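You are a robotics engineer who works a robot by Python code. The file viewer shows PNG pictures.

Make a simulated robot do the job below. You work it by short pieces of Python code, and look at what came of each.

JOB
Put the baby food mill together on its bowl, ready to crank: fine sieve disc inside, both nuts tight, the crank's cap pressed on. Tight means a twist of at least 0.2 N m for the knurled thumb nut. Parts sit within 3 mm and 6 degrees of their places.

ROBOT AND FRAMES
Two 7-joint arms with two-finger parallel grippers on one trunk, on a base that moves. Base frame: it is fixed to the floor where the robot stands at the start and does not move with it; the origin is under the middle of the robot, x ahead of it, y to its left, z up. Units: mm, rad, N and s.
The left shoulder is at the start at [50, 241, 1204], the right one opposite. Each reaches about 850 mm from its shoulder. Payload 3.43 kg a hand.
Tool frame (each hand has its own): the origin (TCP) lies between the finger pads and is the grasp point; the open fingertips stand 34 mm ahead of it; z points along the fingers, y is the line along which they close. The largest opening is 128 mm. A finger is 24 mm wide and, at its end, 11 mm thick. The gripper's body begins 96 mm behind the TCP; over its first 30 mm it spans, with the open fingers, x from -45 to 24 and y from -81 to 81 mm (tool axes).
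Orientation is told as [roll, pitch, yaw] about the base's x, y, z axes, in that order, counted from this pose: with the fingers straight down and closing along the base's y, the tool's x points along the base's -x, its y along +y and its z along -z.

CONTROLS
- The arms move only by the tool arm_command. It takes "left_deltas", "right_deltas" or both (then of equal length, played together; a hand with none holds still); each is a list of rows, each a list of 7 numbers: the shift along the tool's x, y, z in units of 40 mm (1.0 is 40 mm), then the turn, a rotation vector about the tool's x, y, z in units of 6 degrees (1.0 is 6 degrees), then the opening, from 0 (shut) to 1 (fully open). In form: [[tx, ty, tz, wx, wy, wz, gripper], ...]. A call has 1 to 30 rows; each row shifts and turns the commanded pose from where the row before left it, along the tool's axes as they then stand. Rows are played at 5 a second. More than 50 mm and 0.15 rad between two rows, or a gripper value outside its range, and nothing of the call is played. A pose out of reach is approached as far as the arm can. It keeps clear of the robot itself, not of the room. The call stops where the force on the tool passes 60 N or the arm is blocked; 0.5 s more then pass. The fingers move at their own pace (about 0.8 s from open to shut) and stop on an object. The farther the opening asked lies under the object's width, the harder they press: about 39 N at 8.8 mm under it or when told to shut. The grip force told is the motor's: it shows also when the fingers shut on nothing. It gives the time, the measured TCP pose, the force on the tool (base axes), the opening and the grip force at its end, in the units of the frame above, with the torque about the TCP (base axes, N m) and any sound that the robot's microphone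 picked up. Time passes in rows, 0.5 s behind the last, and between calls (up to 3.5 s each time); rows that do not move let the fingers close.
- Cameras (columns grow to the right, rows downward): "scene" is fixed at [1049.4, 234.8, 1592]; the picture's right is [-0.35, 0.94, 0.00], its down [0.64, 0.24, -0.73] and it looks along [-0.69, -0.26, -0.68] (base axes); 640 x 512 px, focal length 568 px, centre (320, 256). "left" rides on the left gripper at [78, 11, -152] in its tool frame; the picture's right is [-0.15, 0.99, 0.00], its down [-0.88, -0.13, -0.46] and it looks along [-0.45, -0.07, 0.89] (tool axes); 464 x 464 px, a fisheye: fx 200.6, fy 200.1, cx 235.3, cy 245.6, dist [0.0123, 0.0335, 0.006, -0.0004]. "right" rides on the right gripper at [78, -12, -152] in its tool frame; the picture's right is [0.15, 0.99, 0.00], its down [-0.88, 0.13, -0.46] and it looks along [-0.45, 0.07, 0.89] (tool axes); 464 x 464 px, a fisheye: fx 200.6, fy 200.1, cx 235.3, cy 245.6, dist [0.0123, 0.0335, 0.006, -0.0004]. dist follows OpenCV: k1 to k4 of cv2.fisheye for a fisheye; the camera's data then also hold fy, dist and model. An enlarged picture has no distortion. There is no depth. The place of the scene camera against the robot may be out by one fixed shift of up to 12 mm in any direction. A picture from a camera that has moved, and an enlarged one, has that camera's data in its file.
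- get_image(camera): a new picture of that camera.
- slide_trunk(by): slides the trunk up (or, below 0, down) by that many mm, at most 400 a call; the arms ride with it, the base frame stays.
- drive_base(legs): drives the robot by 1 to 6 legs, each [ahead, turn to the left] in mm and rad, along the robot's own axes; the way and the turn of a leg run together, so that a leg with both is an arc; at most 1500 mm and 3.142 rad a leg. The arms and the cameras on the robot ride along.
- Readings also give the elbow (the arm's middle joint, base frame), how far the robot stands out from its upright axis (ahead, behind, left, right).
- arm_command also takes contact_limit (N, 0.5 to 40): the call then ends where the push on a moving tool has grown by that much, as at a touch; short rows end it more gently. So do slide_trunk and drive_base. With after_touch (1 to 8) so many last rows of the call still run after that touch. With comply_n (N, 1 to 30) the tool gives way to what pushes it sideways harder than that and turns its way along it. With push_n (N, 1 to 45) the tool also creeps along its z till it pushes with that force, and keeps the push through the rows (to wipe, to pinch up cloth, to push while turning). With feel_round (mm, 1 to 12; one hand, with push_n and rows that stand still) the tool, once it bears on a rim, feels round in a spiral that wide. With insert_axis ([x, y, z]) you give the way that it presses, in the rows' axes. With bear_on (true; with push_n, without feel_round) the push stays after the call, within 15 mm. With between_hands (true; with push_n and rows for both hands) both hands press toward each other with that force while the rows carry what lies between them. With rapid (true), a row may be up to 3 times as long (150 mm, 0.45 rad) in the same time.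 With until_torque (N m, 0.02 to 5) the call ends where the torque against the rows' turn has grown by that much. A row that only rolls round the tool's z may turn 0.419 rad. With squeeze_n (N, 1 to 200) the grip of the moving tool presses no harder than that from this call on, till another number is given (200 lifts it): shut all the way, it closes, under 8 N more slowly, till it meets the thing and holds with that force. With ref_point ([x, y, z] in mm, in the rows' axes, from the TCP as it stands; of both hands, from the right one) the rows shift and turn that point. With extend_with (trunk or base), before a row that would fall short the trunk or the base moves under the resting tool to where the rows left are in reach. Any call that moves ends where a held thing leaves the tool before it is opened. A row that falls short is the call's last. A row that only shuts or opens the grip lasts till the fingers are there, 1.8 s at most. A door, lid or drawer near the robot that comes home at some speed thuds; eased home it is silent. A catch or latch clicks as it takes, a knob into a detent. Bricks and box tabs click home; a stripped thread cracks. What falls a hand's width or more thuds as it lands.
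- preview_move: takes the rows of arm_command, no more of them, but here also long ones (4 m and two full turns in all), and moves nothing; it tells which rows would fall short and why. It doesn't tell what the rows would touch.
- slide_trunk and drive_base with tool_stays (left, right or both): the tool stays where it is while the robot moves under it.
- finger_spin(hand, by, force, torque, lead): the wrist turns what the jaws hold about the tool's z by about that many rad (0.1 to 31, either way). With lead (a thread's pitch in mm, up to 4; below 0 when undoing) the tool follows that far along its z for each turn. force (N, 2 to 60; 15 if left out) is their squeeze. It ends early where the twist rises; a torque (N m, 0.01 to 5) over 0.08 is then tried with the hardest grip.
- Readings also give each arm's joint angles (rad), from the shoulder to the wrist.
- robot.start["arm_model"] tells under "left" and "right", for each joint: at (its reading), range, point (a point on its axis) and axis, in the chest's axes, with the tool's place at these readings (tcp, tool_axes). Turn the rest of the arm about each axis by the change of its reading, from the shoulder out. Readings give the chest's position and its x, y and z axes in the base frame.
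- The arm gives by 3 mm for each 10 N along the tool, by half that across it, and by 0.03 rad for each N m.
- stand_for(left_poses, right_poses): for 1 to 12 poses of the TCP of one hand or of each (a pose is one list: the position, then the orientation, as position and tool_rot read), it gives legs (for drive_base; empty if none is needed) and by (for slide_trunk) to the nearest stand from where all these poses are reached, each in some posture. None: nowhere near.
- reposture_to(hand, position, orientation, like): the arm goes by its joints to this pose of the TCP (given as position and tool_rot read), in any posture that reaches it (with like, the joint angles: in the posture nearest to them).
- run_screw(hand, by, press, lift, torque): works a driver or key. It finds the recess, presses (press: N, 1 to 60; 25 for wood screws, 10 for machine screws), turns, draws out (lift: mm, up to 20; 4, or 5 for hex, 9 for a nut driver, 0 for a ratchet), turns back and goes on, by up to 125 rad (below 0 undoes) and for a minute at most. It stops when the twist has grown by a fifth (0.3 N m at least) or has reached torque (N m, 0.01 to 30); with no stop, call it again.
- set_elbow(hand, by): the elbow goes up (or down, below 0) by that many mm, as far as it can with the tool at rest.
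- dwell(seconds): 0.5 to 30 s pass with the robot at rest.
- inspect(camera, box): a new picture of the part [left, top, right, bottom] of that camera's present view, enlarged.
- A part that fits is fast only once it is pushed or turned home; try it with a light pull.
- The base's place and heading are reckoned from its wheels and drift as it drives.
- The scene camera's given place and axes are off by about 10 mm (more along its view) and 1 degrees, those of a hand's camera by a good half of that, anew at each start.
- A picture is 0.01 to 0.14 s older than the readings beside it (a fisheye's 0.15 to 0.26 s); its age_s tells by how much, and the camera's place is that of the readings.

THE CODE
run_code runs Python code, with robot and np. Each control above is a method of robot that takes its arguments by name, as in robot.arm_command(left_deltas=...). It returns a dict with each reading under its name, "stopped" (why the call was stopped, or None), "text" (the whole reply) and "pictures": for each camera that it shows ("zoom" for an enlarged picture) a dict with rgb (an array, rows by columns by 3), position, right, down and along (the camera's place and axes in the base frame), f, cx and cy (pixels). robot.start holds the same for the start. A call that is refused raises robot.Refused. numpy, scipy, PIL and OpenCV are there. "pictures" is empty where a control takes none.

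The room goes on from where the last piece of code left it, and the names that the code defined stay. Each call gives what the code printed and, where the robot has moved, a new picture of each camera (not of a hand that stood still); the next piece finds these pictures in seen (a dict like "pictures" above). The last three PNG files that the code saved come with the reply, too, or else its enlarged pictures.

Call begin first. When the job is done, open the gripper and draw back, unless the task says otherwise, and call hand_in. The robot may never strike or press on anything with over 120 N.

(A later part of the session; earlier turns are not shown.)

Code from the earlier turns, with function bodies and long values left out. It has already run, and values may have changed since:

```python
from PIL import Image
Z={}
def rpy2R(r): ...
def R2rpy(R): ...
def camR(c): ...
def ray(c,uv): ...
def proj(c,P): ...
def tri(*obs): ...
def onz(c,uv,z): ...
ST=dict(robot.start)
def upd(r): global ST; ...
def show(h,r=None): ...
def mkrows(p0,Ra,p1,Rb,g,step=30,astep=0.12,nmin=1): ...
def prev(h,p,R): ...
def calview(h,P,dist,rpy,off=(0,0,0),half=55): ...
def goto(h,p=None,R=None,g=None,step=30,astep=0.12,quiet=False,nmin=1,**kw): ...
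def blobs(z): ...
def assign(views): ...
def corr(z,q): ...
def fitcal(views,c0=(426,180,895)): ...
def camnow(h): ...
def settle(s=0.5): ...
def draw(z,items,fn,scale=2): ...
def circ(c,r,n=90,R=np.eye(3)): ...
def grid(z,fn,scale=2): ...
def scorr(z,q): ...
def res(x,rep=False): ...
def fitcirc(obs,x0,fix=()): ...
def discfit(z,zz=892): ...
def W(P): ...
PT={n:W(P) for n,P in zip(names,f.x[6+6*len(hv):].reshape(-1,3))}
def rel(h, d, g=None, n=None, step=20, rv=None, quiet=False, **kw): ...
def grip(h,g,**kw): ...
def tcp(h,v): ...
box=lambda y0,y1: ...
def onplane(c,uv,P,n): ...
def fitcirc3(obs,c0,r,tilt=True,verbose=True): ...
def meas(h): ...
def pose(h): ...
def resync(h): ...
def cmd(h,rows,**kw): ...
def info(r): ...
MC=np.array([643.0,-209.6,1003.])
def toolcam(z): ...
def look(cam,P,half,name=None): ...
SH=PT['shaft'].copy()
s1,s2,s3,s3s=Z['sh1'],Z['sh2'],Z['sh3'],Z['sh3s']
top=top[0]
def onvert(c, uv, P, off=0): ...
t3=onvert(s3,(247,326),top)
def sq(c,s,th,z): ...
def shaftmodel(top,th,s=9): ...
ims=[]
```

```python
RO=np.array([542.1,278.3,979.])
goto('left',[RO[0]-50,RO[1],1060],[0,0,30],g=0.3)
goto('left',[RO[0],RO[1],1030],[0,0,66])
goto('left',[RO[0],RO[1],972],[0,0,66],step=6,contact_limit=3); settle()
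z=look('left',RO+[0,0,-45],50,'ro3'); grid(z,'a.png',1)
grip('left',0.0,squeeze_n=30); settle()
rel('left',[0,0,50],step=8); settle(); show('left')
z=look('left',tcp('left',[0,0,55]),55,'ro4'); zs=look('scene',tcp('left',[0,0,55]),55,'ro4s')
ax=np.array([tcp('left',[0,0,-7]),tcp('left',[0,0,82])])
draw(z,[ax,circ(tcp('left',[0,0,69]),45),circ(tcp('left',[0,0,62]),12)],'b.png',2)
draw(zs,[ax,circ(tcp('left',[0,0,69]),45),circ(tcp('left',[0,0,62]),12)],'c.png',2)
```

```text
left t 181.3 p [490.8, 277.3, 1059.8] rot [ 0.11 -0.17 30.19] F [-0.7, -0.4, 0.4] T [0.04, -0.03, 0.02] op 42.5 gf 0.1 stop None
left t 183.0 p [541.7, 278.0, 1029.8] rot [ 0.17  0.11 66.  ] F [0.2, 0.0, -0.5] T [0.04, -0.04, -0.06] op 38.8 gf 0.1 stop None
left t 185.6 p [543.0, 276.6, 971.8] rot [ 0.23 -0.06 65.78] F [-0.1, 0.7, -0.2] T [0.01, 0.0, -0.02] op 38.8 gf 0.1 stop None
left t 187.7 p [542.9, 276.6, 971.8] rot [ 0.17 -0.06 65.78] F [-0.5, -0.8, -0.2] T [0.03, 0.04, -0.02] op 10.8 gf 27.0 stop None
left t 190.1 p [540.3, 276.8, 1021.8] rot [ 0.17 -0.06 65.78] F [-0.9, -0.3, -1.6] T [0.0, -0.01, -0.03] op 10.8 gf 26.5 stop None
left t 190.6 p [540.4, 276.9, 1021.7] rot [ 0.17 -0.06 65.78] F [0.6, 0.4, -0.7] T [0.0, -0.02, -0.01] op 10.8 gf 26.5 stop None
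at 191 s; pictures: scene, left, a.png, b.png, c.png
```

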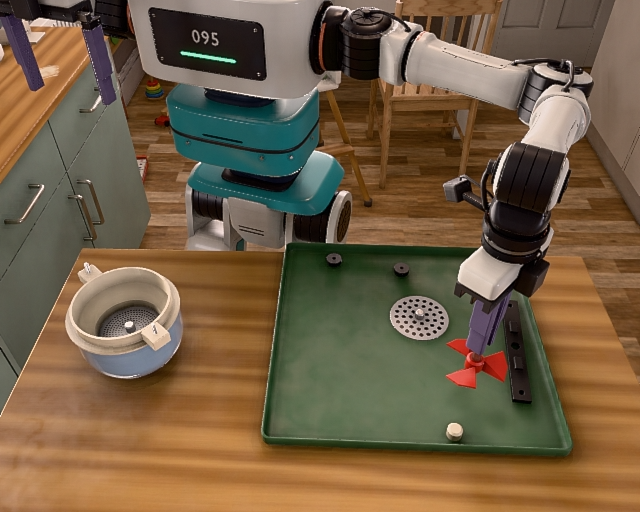

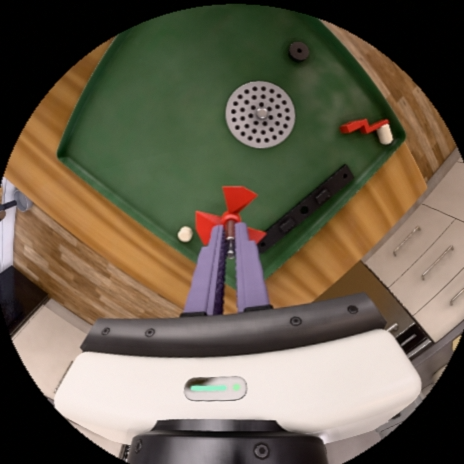

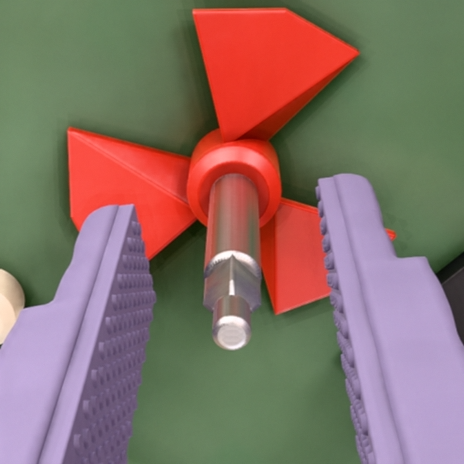

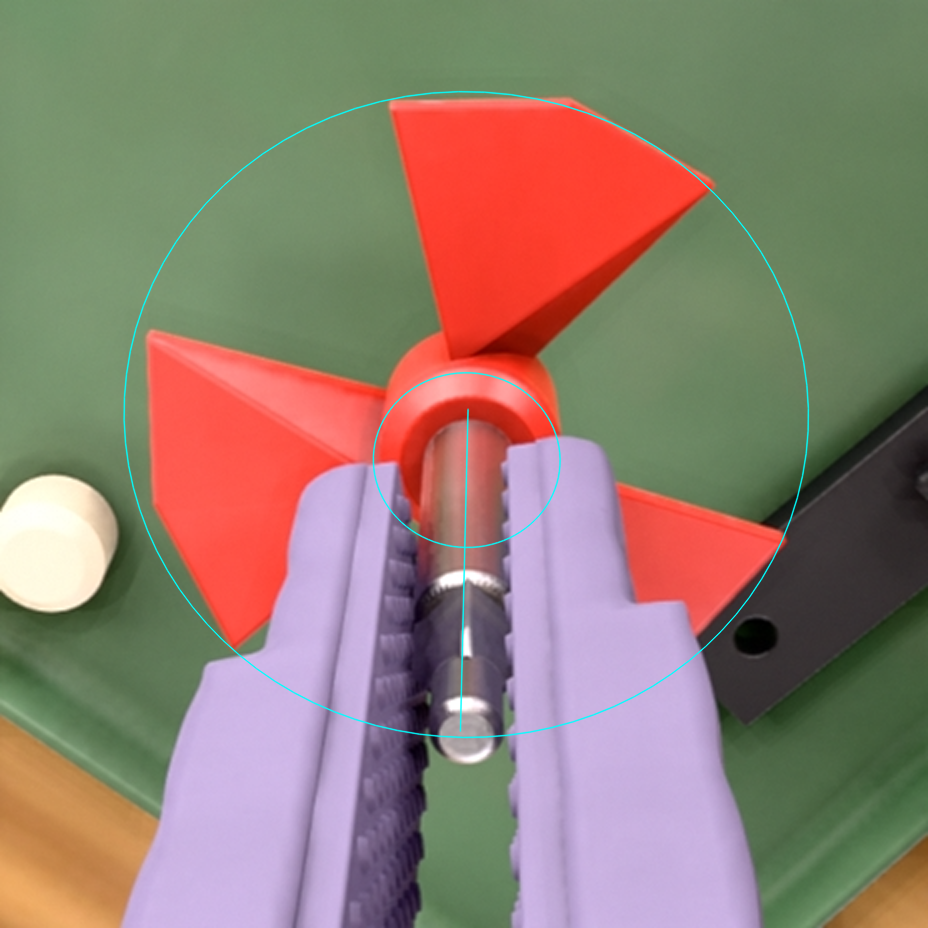

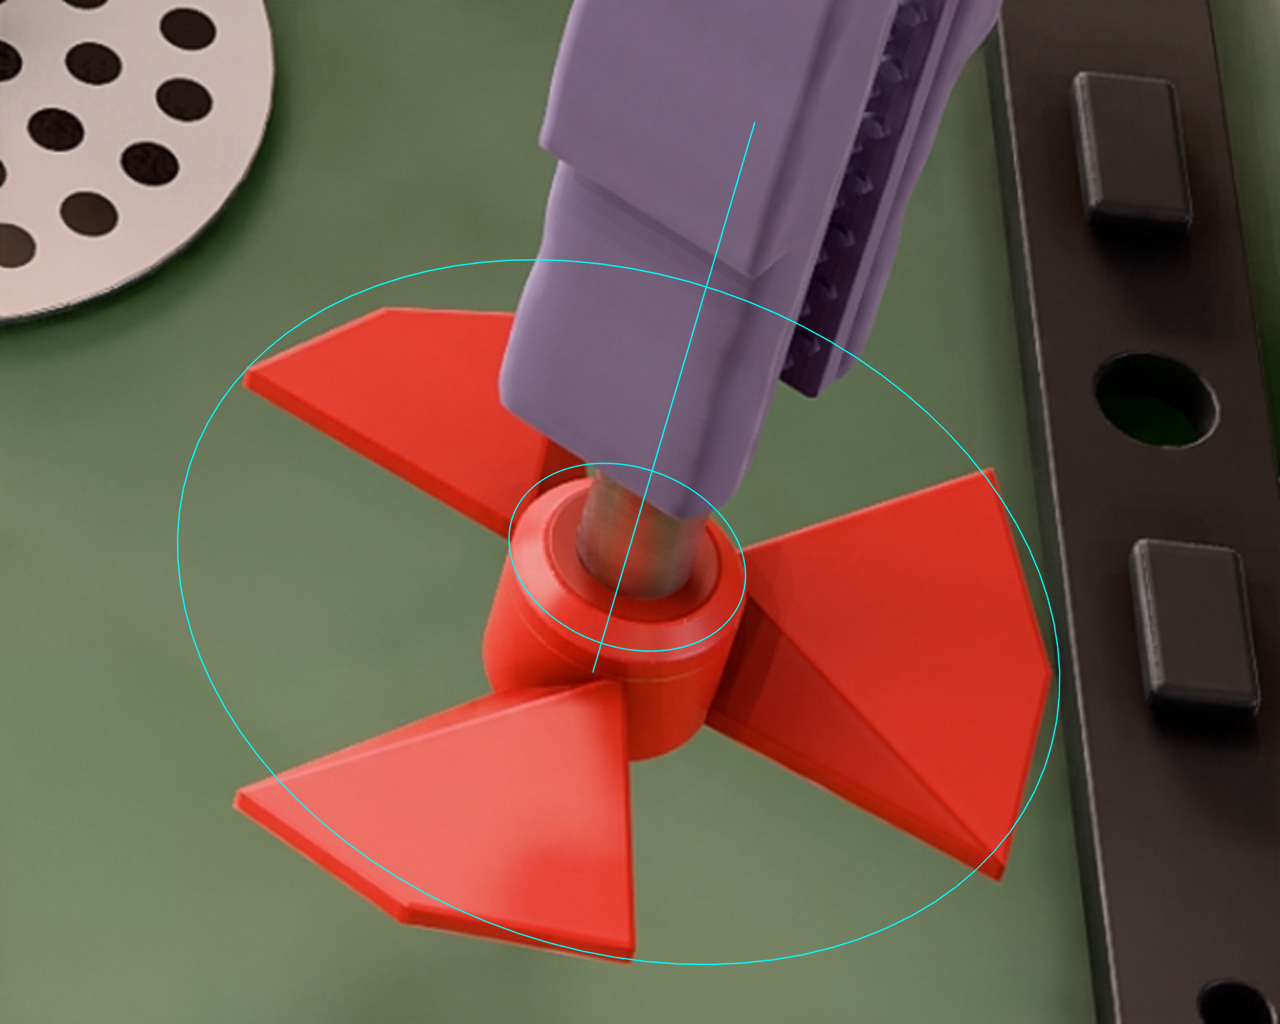

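```python
PIN=tri((Z['fd5'],(229.5,257)),(Z['fd5s'],(326,254))); print(PIN)
c=toolcam(Z['ro4'])
print('shaft top in tool',onz(c,(466/2,737/2),-7),'blades',np.mean([onz(c,np.array(u)/2,69) for u in [(392,104),(234,647),(786,541)]],0))
rel('left',[0,0,115],step=25)
goto('left',[644.2,-209.6,1137],[0,0,66],step=25)
goto('left',[644.2,-209.6,1042],[0,0,66],step=10); settle(); show('left')
z=look('left',MC+[0,0,-35],85,'ro5')
draw(z,[circ(tcp('left',[0,0,1042-1002]),68.5),circ(tcp('left',[0,0,1042-937]),36.8)],'a.png',2)
zs=look('scene',MC+[0,0,-45],50,'ro5s'); grid(zs,'b.png',1)
print(pose('left')[0])
```

```text
(array([ 643.09, -208.9 ,  953.66]), array([1.14, 1.14]))
shaft top in tool [-0.76  0.36 -7.  ] blades [-0.57  0.43 69.  ]
left t 192.0 p [542.6, 278.0, 1135.9] rot [ 0.17 -0.06 65.78] F [-0.8, -0.5, -1.8] T [0.02, -0.01, -0.02] op 10.8 gf 25.9 stop None
left t 196.4 p [644.2, -210.0, 1136.2] rot [-0.4  -0.23 66.29] F [0.0, -0.3, -1.1] T [-0.01, -0.03, 0.02] op 10.8 gf 26.1 stop None
left t 198.7 p [645.2, -207.3, 1041.0] rot [-0.46 -0.11 66.46] F [-0.1, 0.0, -0.9] T [0.01, -0.02, -0.01] op 10.8 gf 26.0 stop None
left t 199.2 p [644.9, -207.3, 1041.5] rot [-0.46 -0.11 66.46] F [1.1, 0.2, -0.8] T [-0.03, -0.03, -0.03] op 10.8 gf 26.8 stop None
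[ 644.45 -209.02 1041.75]
at 199 s; pictures: scene, left, a.png, b.png
```

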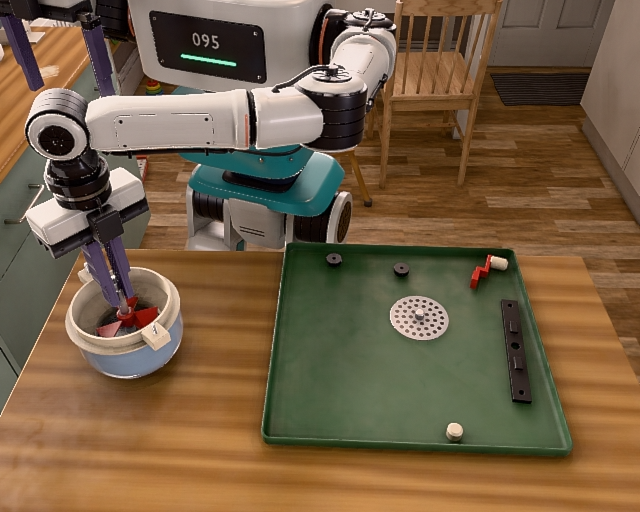

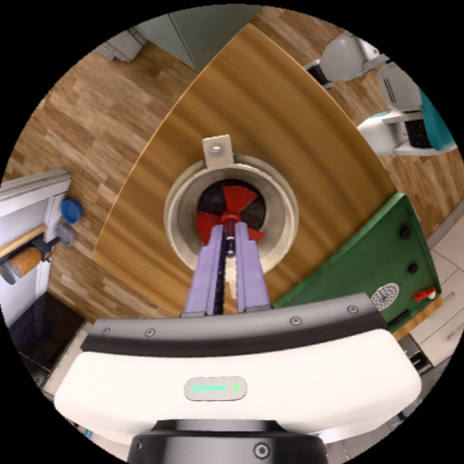

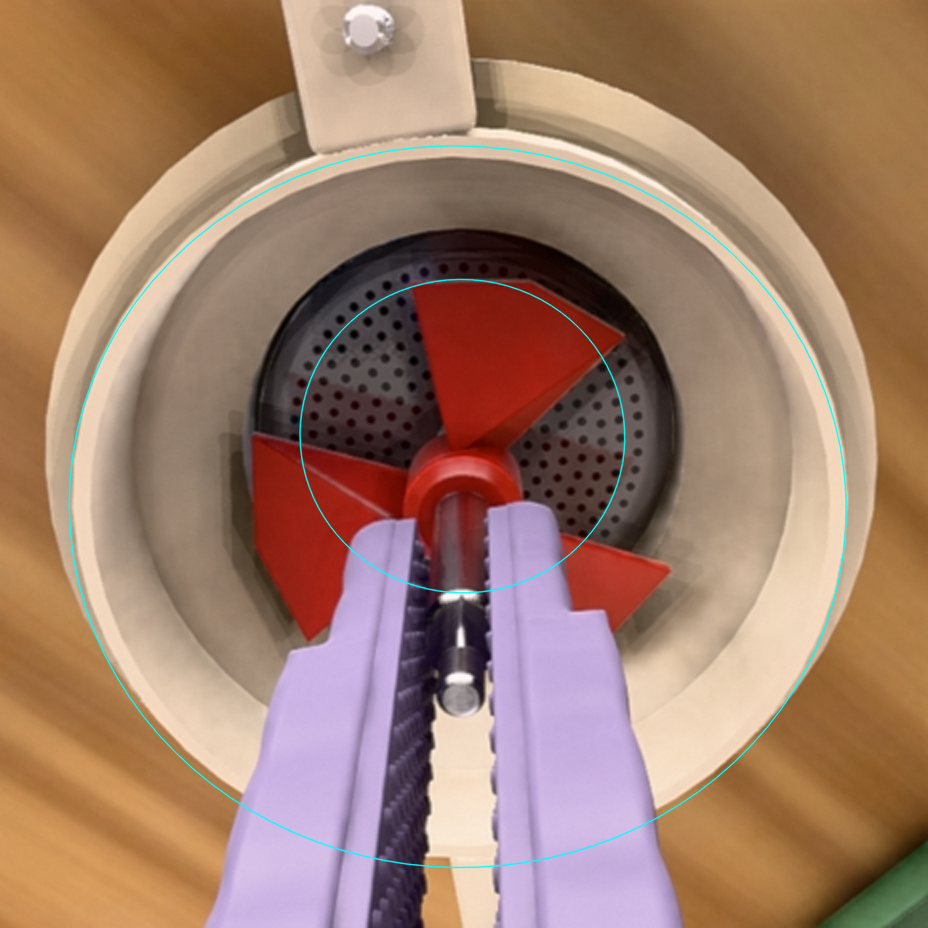

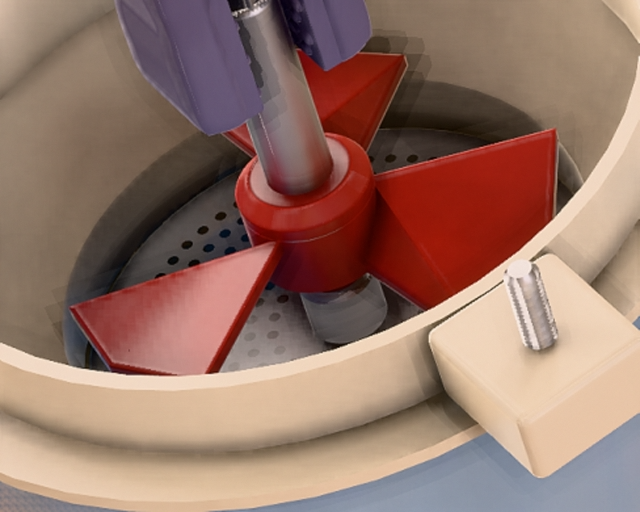

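```python
c=toolcam(Z['ro5'])
x=fitcirc([(c,np.array([(71,500),(846,490),(470,137),(440,857),(200,227),(725,232),(200,762),(740,757)])/2)],[0,0,40,68.5],fix=(3,)); print('rim in tool axes',x)
xi=fitcirc([(c,np.array([(89,500),(830,490),(470,157),(200,250),(725,255)])/2)],[0,0,x[0][2],65.5],fix=(2,)); print('inner rim',xi)
xh=fitcirc([(c,np.array([(293,411),(296,385),(323,322),(387,286),(450,268),(484,268),(624,360),(637,410),(639,446),(624,507)])/2)],[0,0,x[0][2]+65,39],fix=(2,)); print('holes',xh)
print('stud',onz(c,(365/2,30/2),x[0][2]-16.5))
```

```text
rim in tool axes (array([ 1.72,  0.71, 41.37, 68.5 ]), 0.48)
inner rim (array([ 2.17,  0.5 , 41.37, 65.48]), 0.29)
holes (array([ -0.12,   0.24, 106.37,  39.97]), 0.61)
stud [85.36  0.11 24.87]
at 199 s; pictures: none, as the robot has not moved
```

```python
d=pose('left')[1]@np.array([1.3,0,0]); 
rel('left',[d[0],d[1],-4],step=2,contact_limit=3)
r=rel('left',[0,0,-24],step=1.0,contact_limit=3); settle(1); show('left'); print(pose('left')[0])
z=look('left',MC+[0,0,-45],70,'ro6')
zs=look('scene',MC+[0,0,-45],50,'ro6s')
```

```text
left t 200.1 p [645.4, -210.4, 1037.7] rot [-0.4  -0.17 66.29] F [-0.1, 0.5, -0.3] T [0.02, 0.01, -0.01] op 10.8 gf 26.7 stop None
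left t 204.9 p [645.1, -209.1, 1020.2] rot [-0.34 -0.06 66.35] F [0.5, -0.5, 0.7] T [-0.03, 0.06, -0.02] op 10.8 gf 26.6 stop stopped in row 22 (left hand): the force on the tool changed by as much as was asked; the commanded pose now lies on the row's line, as far along as the tool got
left t 205.9 p [645.1, -209.1, 1020.2] rot [-0.34 -0.06 66.35] F [-1.1, 0.5, 0.5] T [-0.06, 0.04, -0.02] op 10.8 gf 26.4 stop None
[ 644.49 -209.97 1020.2 ]
at 206 s; pictures: scene, left, 255_zoom.png, 256_zoom.png
```

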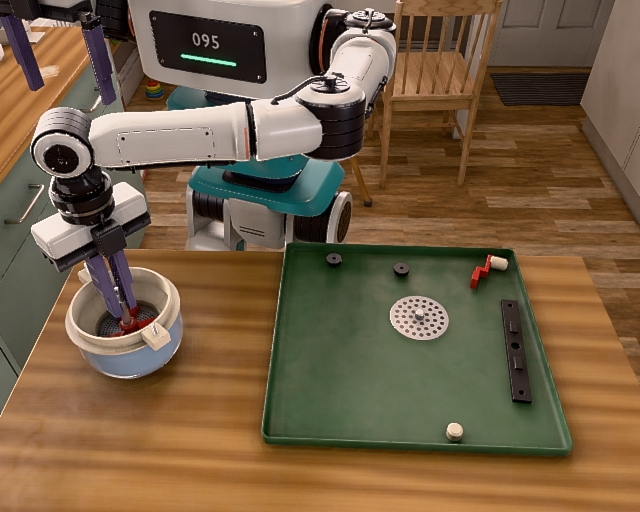

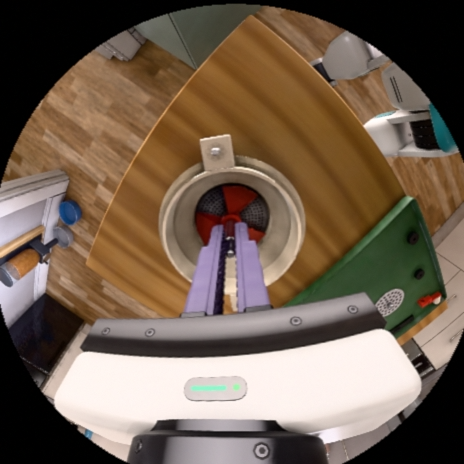

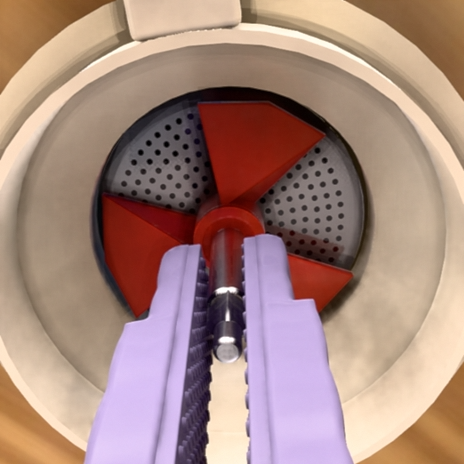

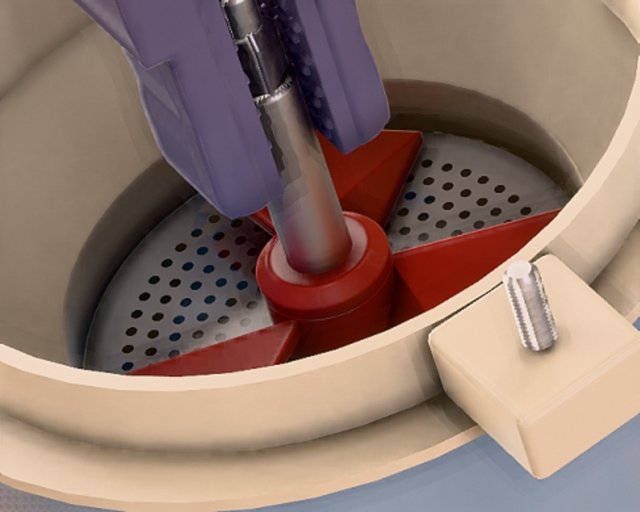

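```python
grip('left',0.25)
rel('left',[0,0,75],step=15); rel('left',[0,0,5],g=0.8); settle()
z=look('left',MC+[0,0,10],100,'m1')
zs=look('scene',MC+[0,0,0],80,'m1s')
```

```text
left t 206.9 p [645.1, -209.2, 1020.2] rot [-0.34 -0.06 66.35] F [-0.1, -0.8, 0.2] T [-0.04, 0.01, 0.03] op 32.0 gf 0.1 stop None
left t 208.3 p [645.0, -210.2, 1097.5] rot [-0.34 -0.06 66.35] F [-0.6, -0.9, -0.3] T [-0.02, 0.0, 0.01] op 32.0 gf 0.0 stop None
left t 209.3 p [644.2, -211.6, 1098.8] rot [-0.34 -0.06 66.35] F [-0.5, 0.4, 0.1] T [-0.01, -0.03, -0.03] op 102.3 gf 0.2 stop None
at 210 s; pictures: scene, left, 262_zoom.png, 263_zoom.png
```

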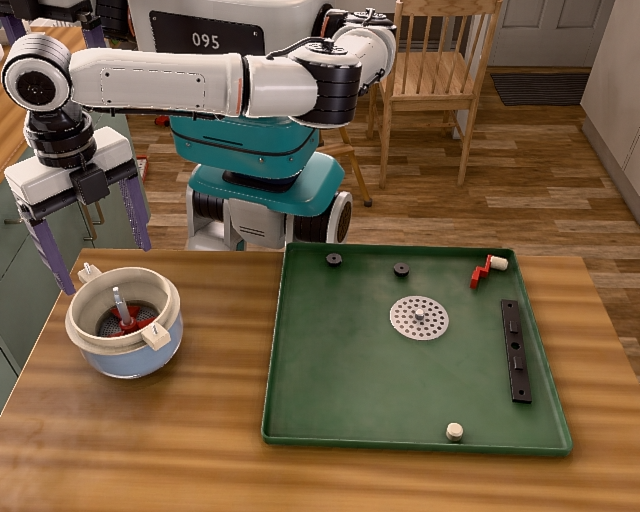

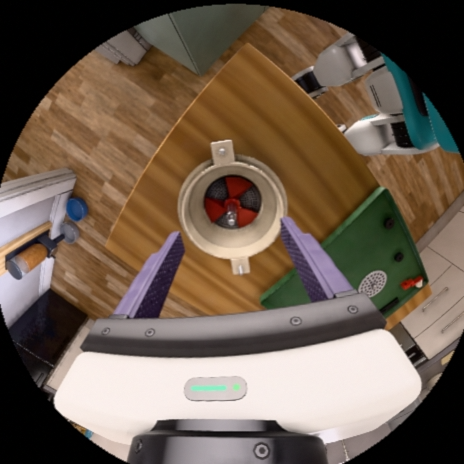

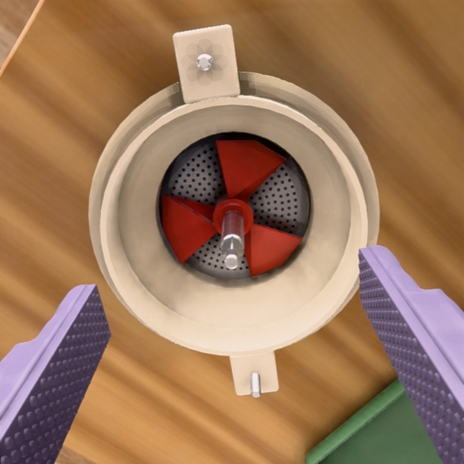

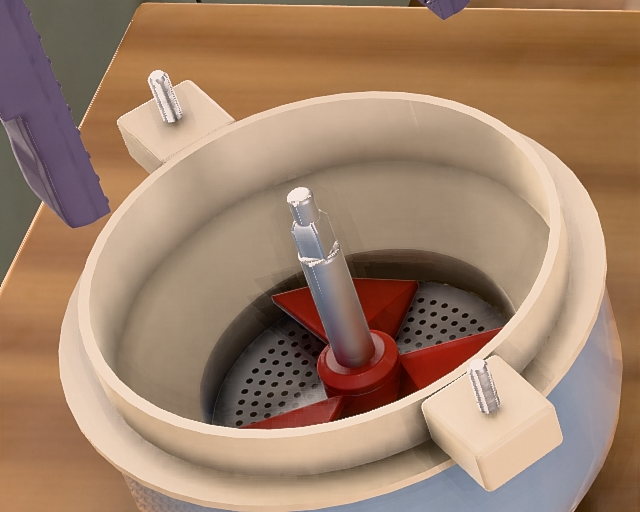

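```python
m,ms=Z['m1'],Z['m1s']
sR=tri((m,(203.5,62)),(ms,(157,75)))[0]; sL=tri((m,(256,394)),(ms,(478,364)))[0]; tp_=tri((m,(231.5,262.5)),(ms,(299,195)))[0]
print(sR,sL,tp_,(sR+sL)/2,np.linalg.norm(sR-sL),np.degrees(np.arctan2(*(sL-sR)[1::-1])))
print('lug corner',tri((m,(173,33)),(ms,(117,123))),tri((m,(236,394)),(ms,(480,456))))
BM=PT['bh_mid']; bd=PT['bh_far']-PT['bh_near']; YBR=np.degrees(np.arctan2(bd[1],bd[0])); print(YBR)
goto('left',[BM[0],BM[1],1100],[0,0,YBR],g=0.36)
goto('left',[BM[0],BM[1],965],[0,0,YBR]); settle()
z=look('left',BM,100,'br3')
draw(z,[PT['bh_near'],PT['bh_mid'],PT['bh_far']],'a.png',2)
```

```text
[ 609.57 -285.57 1022.28] [ 676.15 -133.02 1019.82] [ 644.27 -209.2  1029.57] [ 642.86 -209.29 1021.05] 166.46619354497378 66.42268378761362
lug corner (array([ 615.79, -302.23, 1002.29]), array([0.59, 0.59])) (array([ 692.38, -127.29, 1001.09]), array([1.56, 1.56]))
11.116471815725447
left t 214.3 p [449.6, 337.7, 1099.6] rot [-0.11  0.11 10.89] F [-0.9, -0.1, 0.2] T [0.03, -0.02, 0.02] op 46.1 gf 0.0 stop None
left t 215.9 p [450.5, 336.4, 964.0] rot [-0.11  0.29 10.83] F [1.1, 1.2, 0.5] T [-0.02, -0.01, 0.04] op 46.1 gf 0.0 stop None
at 216 s; pictures: scene, left, a.png
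```

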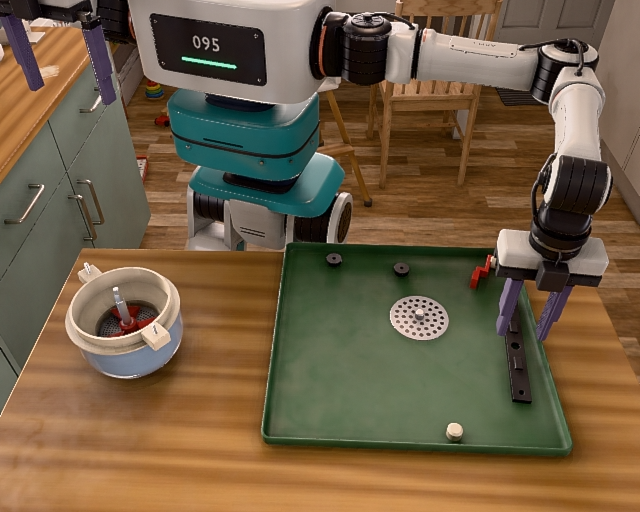

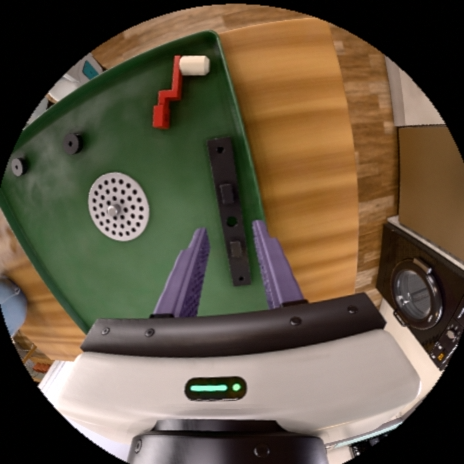

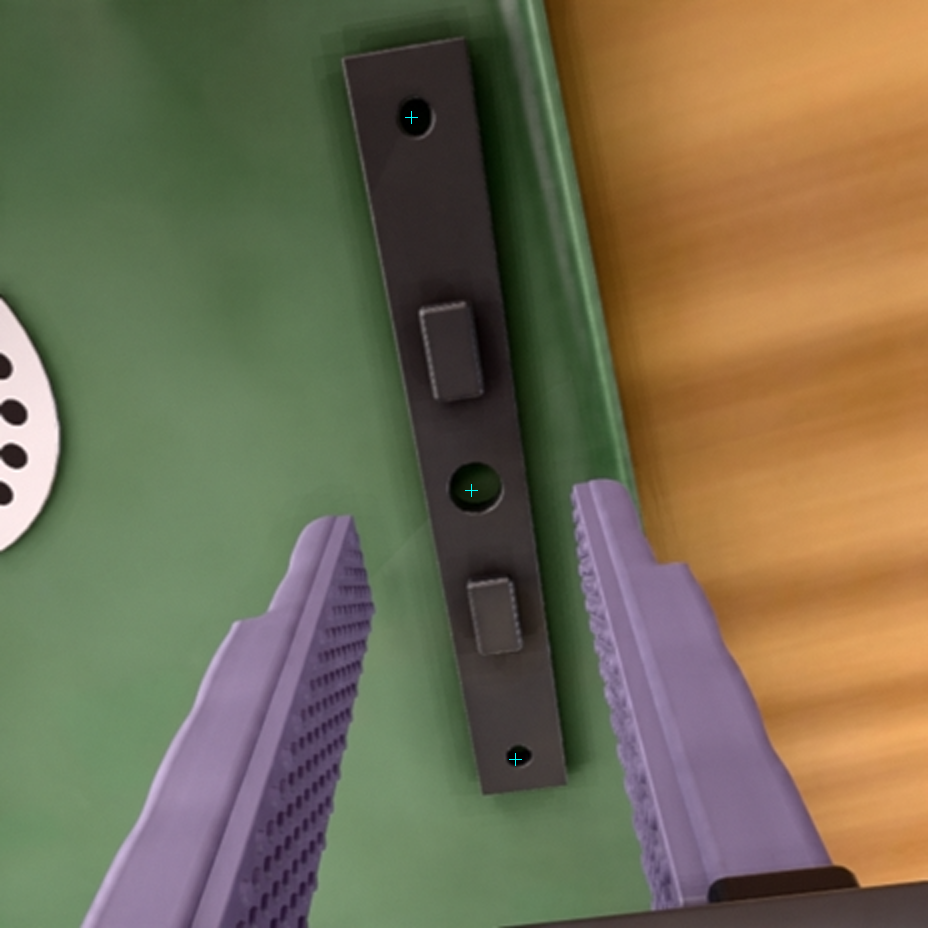

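```python
c=toolcam(Z['br3']); zt=pose('left')[0][2]
for n,uv,zz in [('near',(416,118),897.5),('mid',(476,487),897.5),('far',(518,756),897.5),('midL',(449,488),897.5),('midR',(503,486),897.5),('nearL',(397,119),897.5),('nearR',(436,117),897.5),('edgeL',(426,492),897.5),('edgeR',(527,482),897.5),('end',(404,49),897.5),('rib a',(444,306),901),('rib b',(458,399),901),('rib c',(490,581),901),('rib d',(500,653),901),('wall foot',(585,430),890),('wall top in',(605,430),908),('wall top out',(624,430),908)]:
    print(n,onz(c,np.array(uv)/2,zt-zz))
zs=look('scene',BM,40,'br3s')
```

```text
near [85.04  1.32 67.25]
mid [ 2.07  1.77 67.25]
far [-81.8    1.72  67.25]
midL [ 2.77 -4.95 67.25]
midR [ 1.36  8.5  67.25]
nearL [85.41 -2.65 67.25]
nearR [84.64  5.51 67.25]
edgeL [  2.55 -10.83  67.25]
edgeR [ 1.55 14.57 67.25]
end [97.69  1.1  67.25]
rib a [47.09  1.17 63.75]
rib b [25.69  0.99 63.75]
rib c [-22.69   1.78  63.75]
rib d [-44.5    1.43  63.75]
wall foot [10.4  30.7  74.75]
wall top in [15.51 34.02 56.75]
wall top out [14.88 38.38 56.75]
at 216 s; pictures: 270_zoom.png
```

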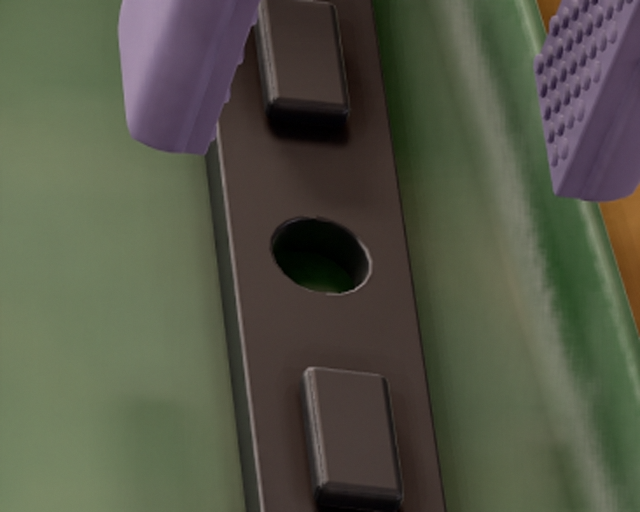

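```python
d=pose('left')[1]@np.array([1.8,1.2,0])
rel('left',[d[0],d[1],-15],g=0.25,step=8)
r=rel('left',[0,0,924.3-pose('left')[0][2]],step=2,contact_limit=3); settle()
z=look('left',BM,35,'br4'); grid(z,'a.png',1)
grip('left',0.0,squeeze_n=35); settle()
rel('left',[0,0,45],step=6); settle(); show('left')
z=look('left',tcp('left',[0,0,27]),105,'br5'); zs=look('scene',tcp('left',[0,0,27]),85,'br5s')
pts=[tcp('left',[x,0,27]) for x in(-84,0,84)]
draw(z,pts,'b.png',2); draw(zs,pts,'c.png',2)
```

```text
left t 217.4 p [447.7, 337.0, 950.3] rot [-0.11  0.4  10.83] F [0.4, 0.2, 0.8] T [0.0, 0.0, -0.04] op 32.4 gf 0.1 stop None
left t 220.4 p [448.3, 336.7, 923.5] rot [-0.11  0.4  10.83] F [0.3, 0.3, 0.5] T [0.04, -0.02, 0.0] op 32.4 gf 0.0 stop None
left t 221.9 p [448.2, 337.6, 924.9] rot [-0.17  0.4  10.83] F [0.3, 0.2, -0.5] T [0.03, -0.05, -0.03] op 25.8 gf 34.9 stop None
left t 224.4 p [447.7, 337.6, 969.5] rot [-0.17  0.4  10.83] F [0.1, -0.2, -0.5] T [0.01, -0.02, 0.0] op 25.8 gf 34.2 stop None
left t 224.9 p [447.7, 337.7, 969.3] rot [-0.17  0.4  10.83] F [0.0, 0.4, -0.6] T [0.0, -0.02, 0.02] op 25.8 gf 34.2 stop None
at 225 s; pictures: scene, left, a.png, b.png, c.png
```

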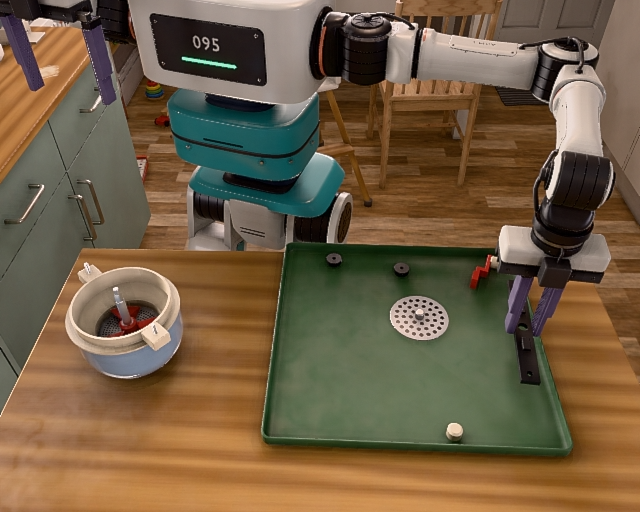

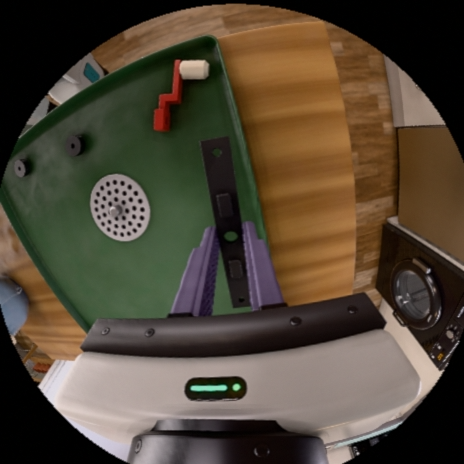

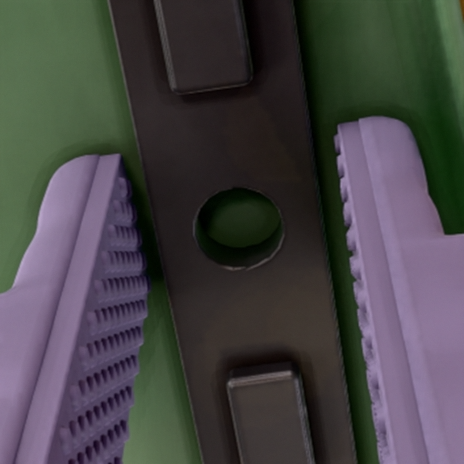

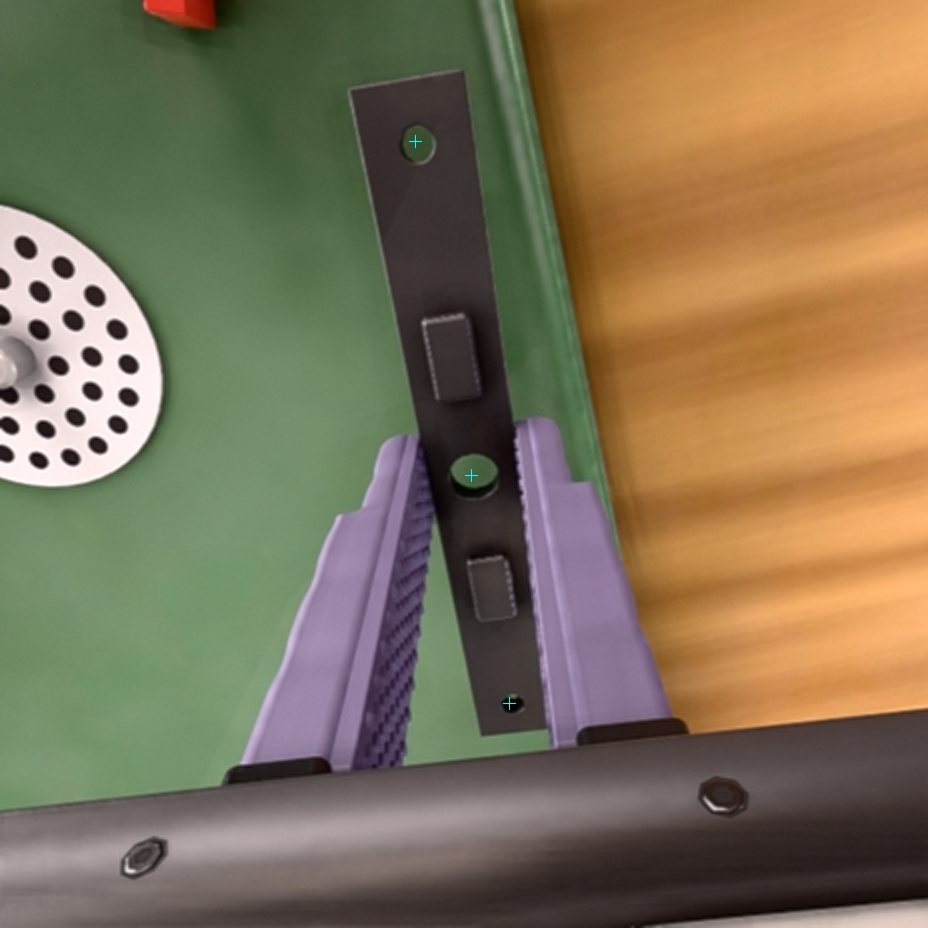

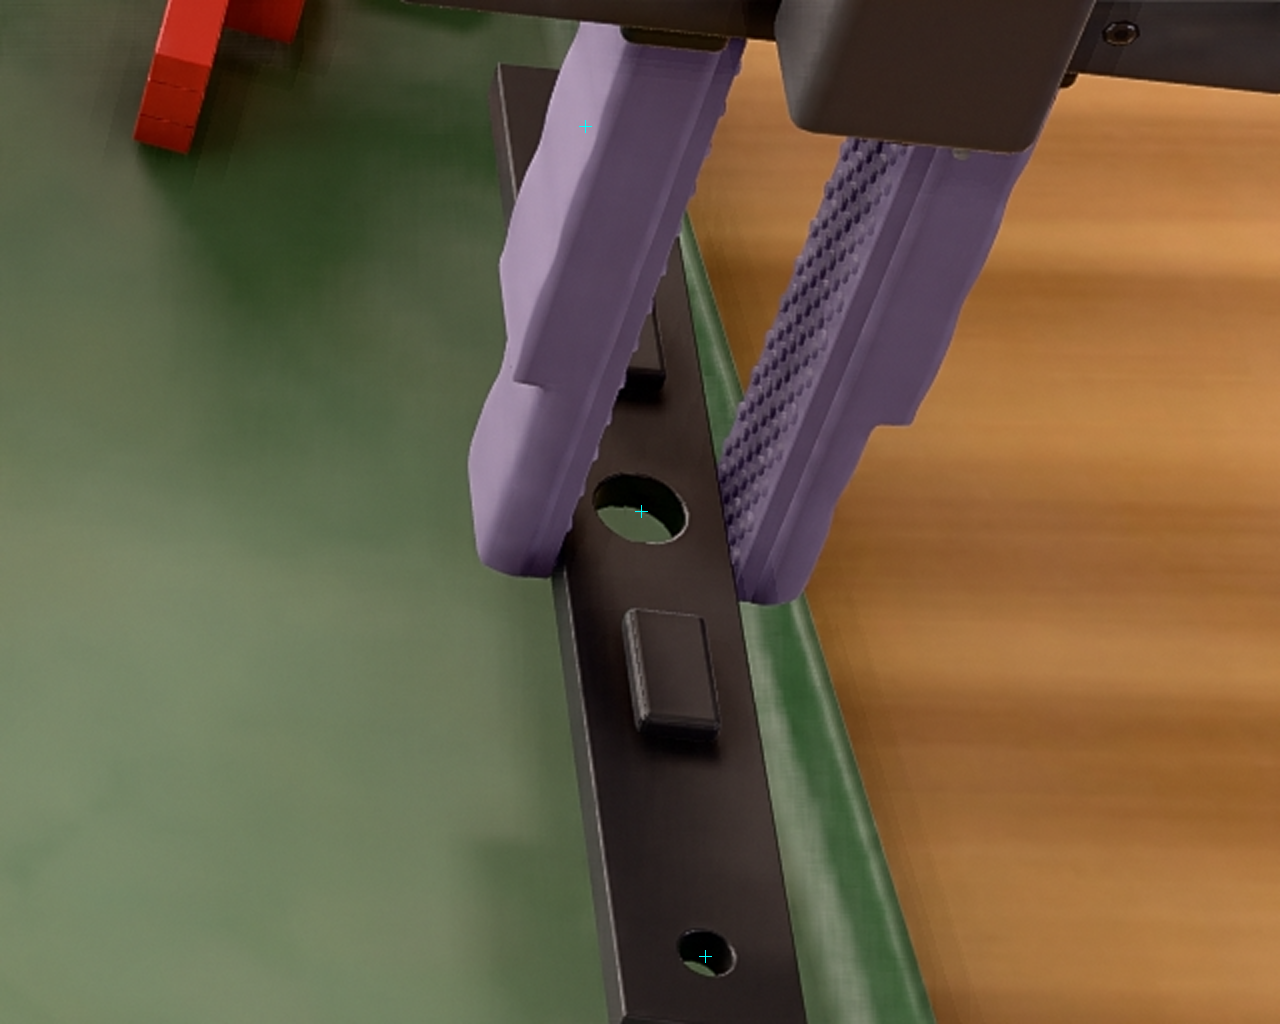

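```python
c=toolcam(Z['br5']); HB=[onz(c,np.array(u)/2,27) for u in[(418.5,144),(474.5,476),(512.5,704)]]; print(HB)
rel('left',[0,0,140],step=25)
goto('left',[644.3,-209.8,1110],[0,0,66.4],step=25)
goto('left',[644.3,-209.8,1068],[0,0,66.4],step=8); settle(); show('left')
z1=look('left',tcp('left',[84,0,35]),20,'bb1'); z2=look('left',tcp('left',[0,0,35]),20,'bb2'); zs=look('scene',MC+[0,0,20],75,'bb1s')
```

```text
[array([83.33,  0.36, 27.  ]), array([ 0.05,  0.57, 27.  ]), array([-84.21,   0.64,  27.  ])]
left t 228.4 p [448.2, 337.4, 1109.7] rot [-0.17  0.4  10.83] F [-0.6, 0.1, -0.6] T [0.0, -0.01, 0.05] op 25.8 gf 34.4 stop None
left t 232.7 p [599.2, -86.1, 1107.4] rot [-0.17  0.06 53.97] F [-0.1, 0.6, -0.2] T [0.01, 0.02, -0.01] op 25.8 gf 34.1 stop None
!! off by 131.7 12.4 ['left hand out of reach, approached as far as the arm can: row 19 (row 19: joint 1, 2 at its end (1 is at the shoulder); short by 11.0 mm and 0.017 rad)', "left joints allow a turn about the tool's z of: [1.745, -4.189]", 'trunk travel left (down, up): [-371.0, 30.0]']
left t 233.2 p [598.8, -87.8, 1107.1] rot [-0.17  0.   53.86] F [0.3, 0.4, -0.3] T [0.0, -0.01, 0.01] op 25.8 gf 34.2 stop None
!! off by 136.0 12.5 ['left hand out of reach, approached as far as the arm can: row 1 (row 1: joint 1, 2 at its end (1 is at the shoulder); short by 7.0 mm and 0.017 rad)', "left joints allow a turn about the tool's z of: [1.745, -4.189]", 'trunk travel left (down, up): [-371.0, 30.0]']
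left t 233.7 p [598.7, -87.8, 1107.0] rot [-0.11  0.   53.86] F [-0.1, -0.4, -0.1] T [0.0, 0.02, 0.02] op 25.8 gf 34.1 stop None
at 234 s; pictures: scene, left, 286_zoom.png, 287_zoom.png, 288_zoom.png
```

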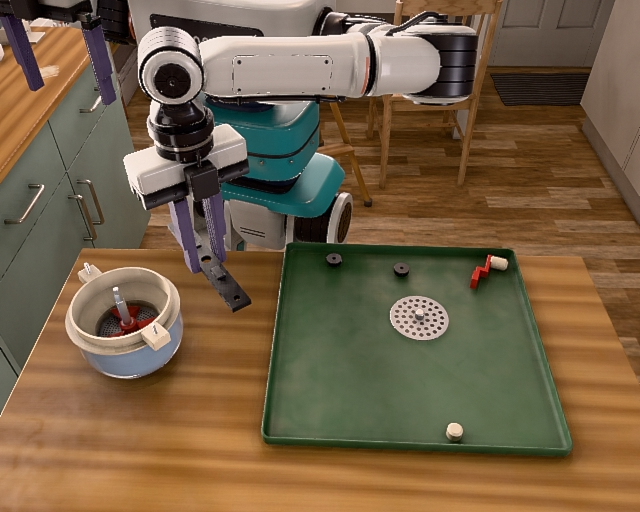

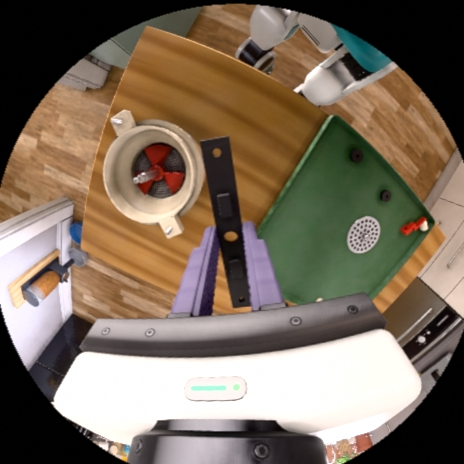

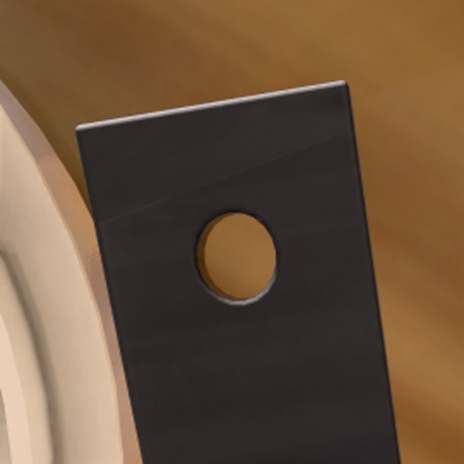

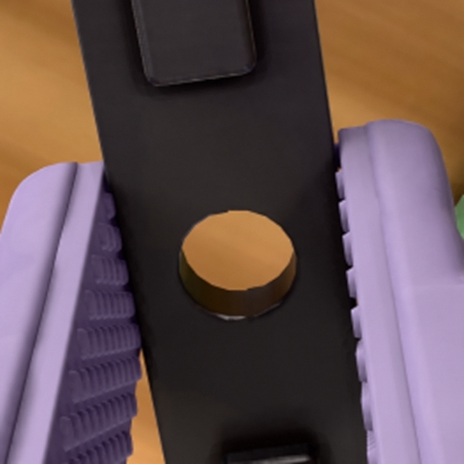

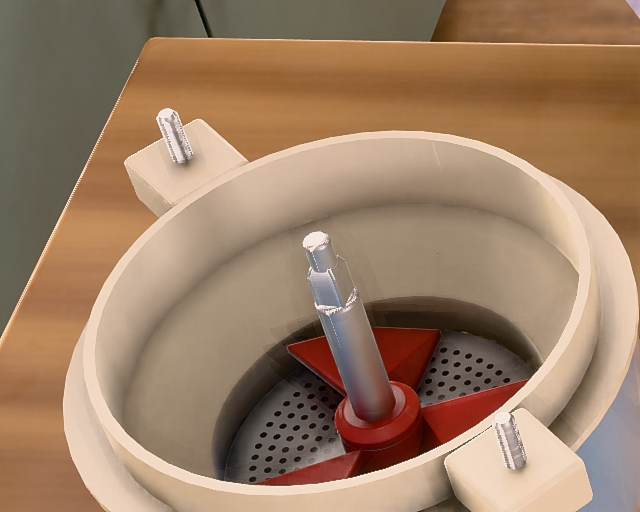

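```python
print(ST['left_joint angles'],ST['left_elbow'])
_goto=goto
def goto(h,p=None,R=None,strict=True,**kw):
    r=_goto(h,p,R,**kw)
    if strict and 'out of reach' in r['text']: raise RuntimeError('fell short')
    return r
print(prev('left',[644,-210,1110],[0,0,66]))
print(prev('left',[540,50,1190],[0,0,54]))
```

```text
[-1.157, 2.562, 1.442, 1.567, -1.225, 1.67, -1.213] [418.9, 149.9, 1306.7]
left hand would fall short: row 1, 2, 3 (row 1: joint 1, 2 at its end (1 is at the shoulder); short by 43.0 mm and 0.07 rad; another posture of the arm reaches the last pose; with extend_with the robot looks for a place from which the rows are in reach)
every row is in reach
at 234 s; pictures: scene
```

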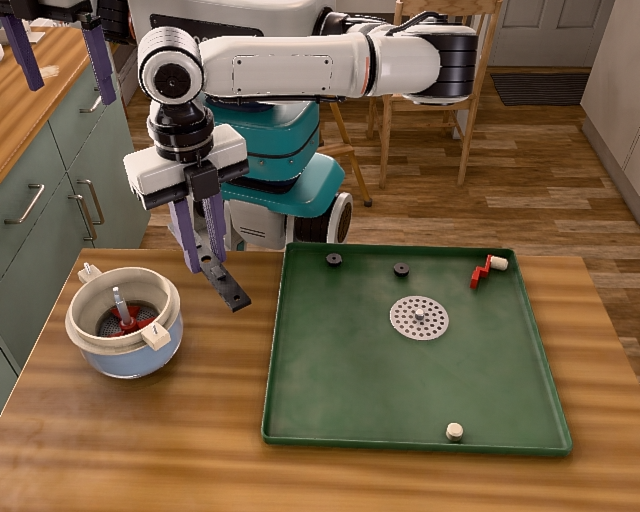

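```python
goto('left',[500,80,1180],[0,0,54],step=20); print(ST['left_joint angles'])
goto('left',[460,190,1180],[0,0,54],step=20); j=np.array(ST['left_joint angles']); print(j)
```

```text
left t 236.4 p [499.0, 81.7, 1179.2] rot [-0.29 -0.17 54.26] F [-0.6, 0.0, -0.7] T [0.0, 0.02, -0.01] op 25.8 gf 34.4 stop None
[-0.66, 2.068, 1.154, 1.841, -1.066, 1.841, -1.442]
left t 238.0 p [458.9, 191.6, 1179.1] rot [ 0.17  0.11 54.32] F [0.0, -0.5, -0.9] T [-0.01, 0.01, 0.0] op 25.8 gf 33.8 stop None
[-0.2   1.85  0.7   1.81 -1.16  1.97 -1.74]
at 238 s; pictures: scene, left
```

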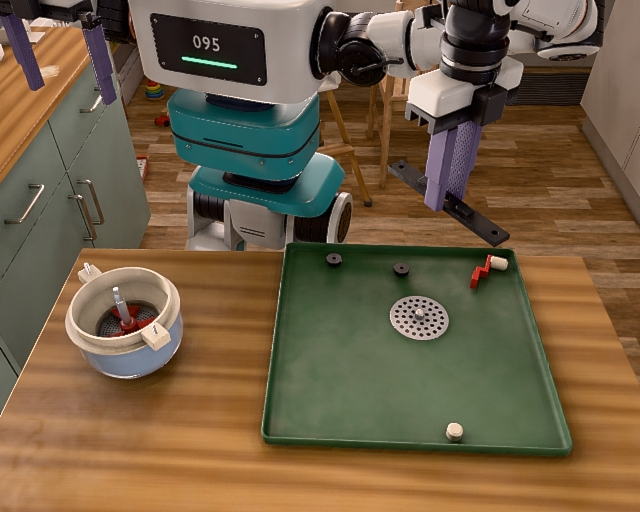

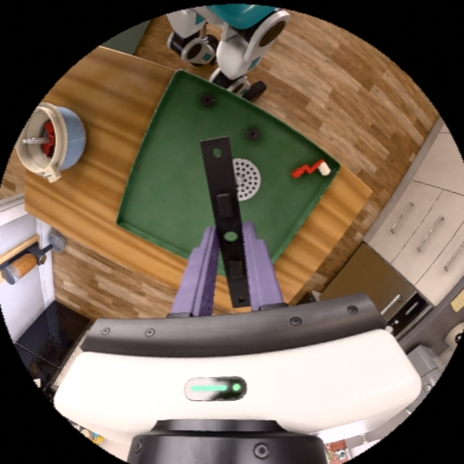

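```python
r=upd(robot.reposture_to(hand='left',position=[520,110,1150],orientation=[0,0,float(np.radians(56))],like=[2.2,1.1,-1.7,1.85,-1.2,1.8,-1.5])); resync('left')
show('left'); print(ST['left_joint angles']); info(r)
print(prev('left',[644,-210,1110],[0,0,66]))
```

```text
Traceback (most recent call last):
  File "code50", line 2, in <module>
    r=upd(robot.reposture_to(hand='left',position=[520,110,1150],orientation=[0,0,float(np.radians(56))],like=[2.2,1.1,-1.7,1.85,-1.2,1.8,-1.5])); resync('left')
          ~~~~~~~~~~~~~~~~~~^^^^^^^^^^^^^^^^^^^^^^^^^^^^^^^^^^^^^^^^^^^^^^^^^^^^^^^^^^^^^^^^^^^^^^^^^^^^^^^^^^^^^^^^^^^^^^^^^^^^^^^^^^^^^^^^^^^^
Refused: it found no way there; nothing moved
at 238 s; pictures: scene
```

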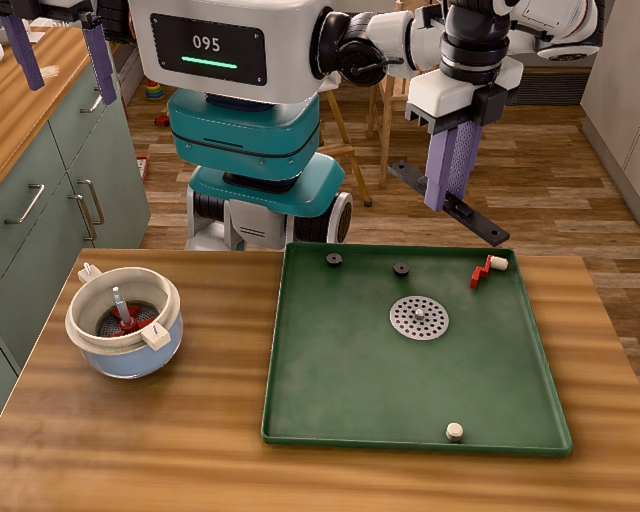

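```python
for p in ([440,300,1110],[440,300,1040],[440,280,985],[480,220,985],[520,150,985],[540,90,990]):
    goto('left',p,[0,0,54],step=20,quiet=True); print(p,ST['left_joint angles'],ST['left_elbow'])
print(prev('left',[560,60,1110],[0,0,66]))
```

```text
[440, 300, 1110] [0.592, 1.782, -0.288, 1.71, -1.344, 1.855, -2.11] [153.1, 305.0, 1255.5]
[440, 300, 1040] [0.646, 1.848, -0.602, 1.799, -1.342, 1.585, -2.122] [141.3, 300.9, 1266.6]
[440, 280, 985] [0.614, 1.841, -0.728, 1.897, -1.395, 1.408, -2.056] [143.4, 301.4, 1264.5]
[480, 220, 985] [0.609, 1.562, -0.529, 1.927, -1.546, 1.644, -1.827] [192.2, 307.6, 1199.8]
[520, 150, 985] [0.822, 1.23, -0.607, 1.925, -1.709, 1.873, -1.634] [268.9, 288.6, 1134.1]
[540, 90, 990] [1.105, 1.108, -0.901, 1.929, -1.679, 1.868, -1.457] [312.3, 272.2, 1140.4]
every row is in reach
at 246 s; pictures: scene, left
```

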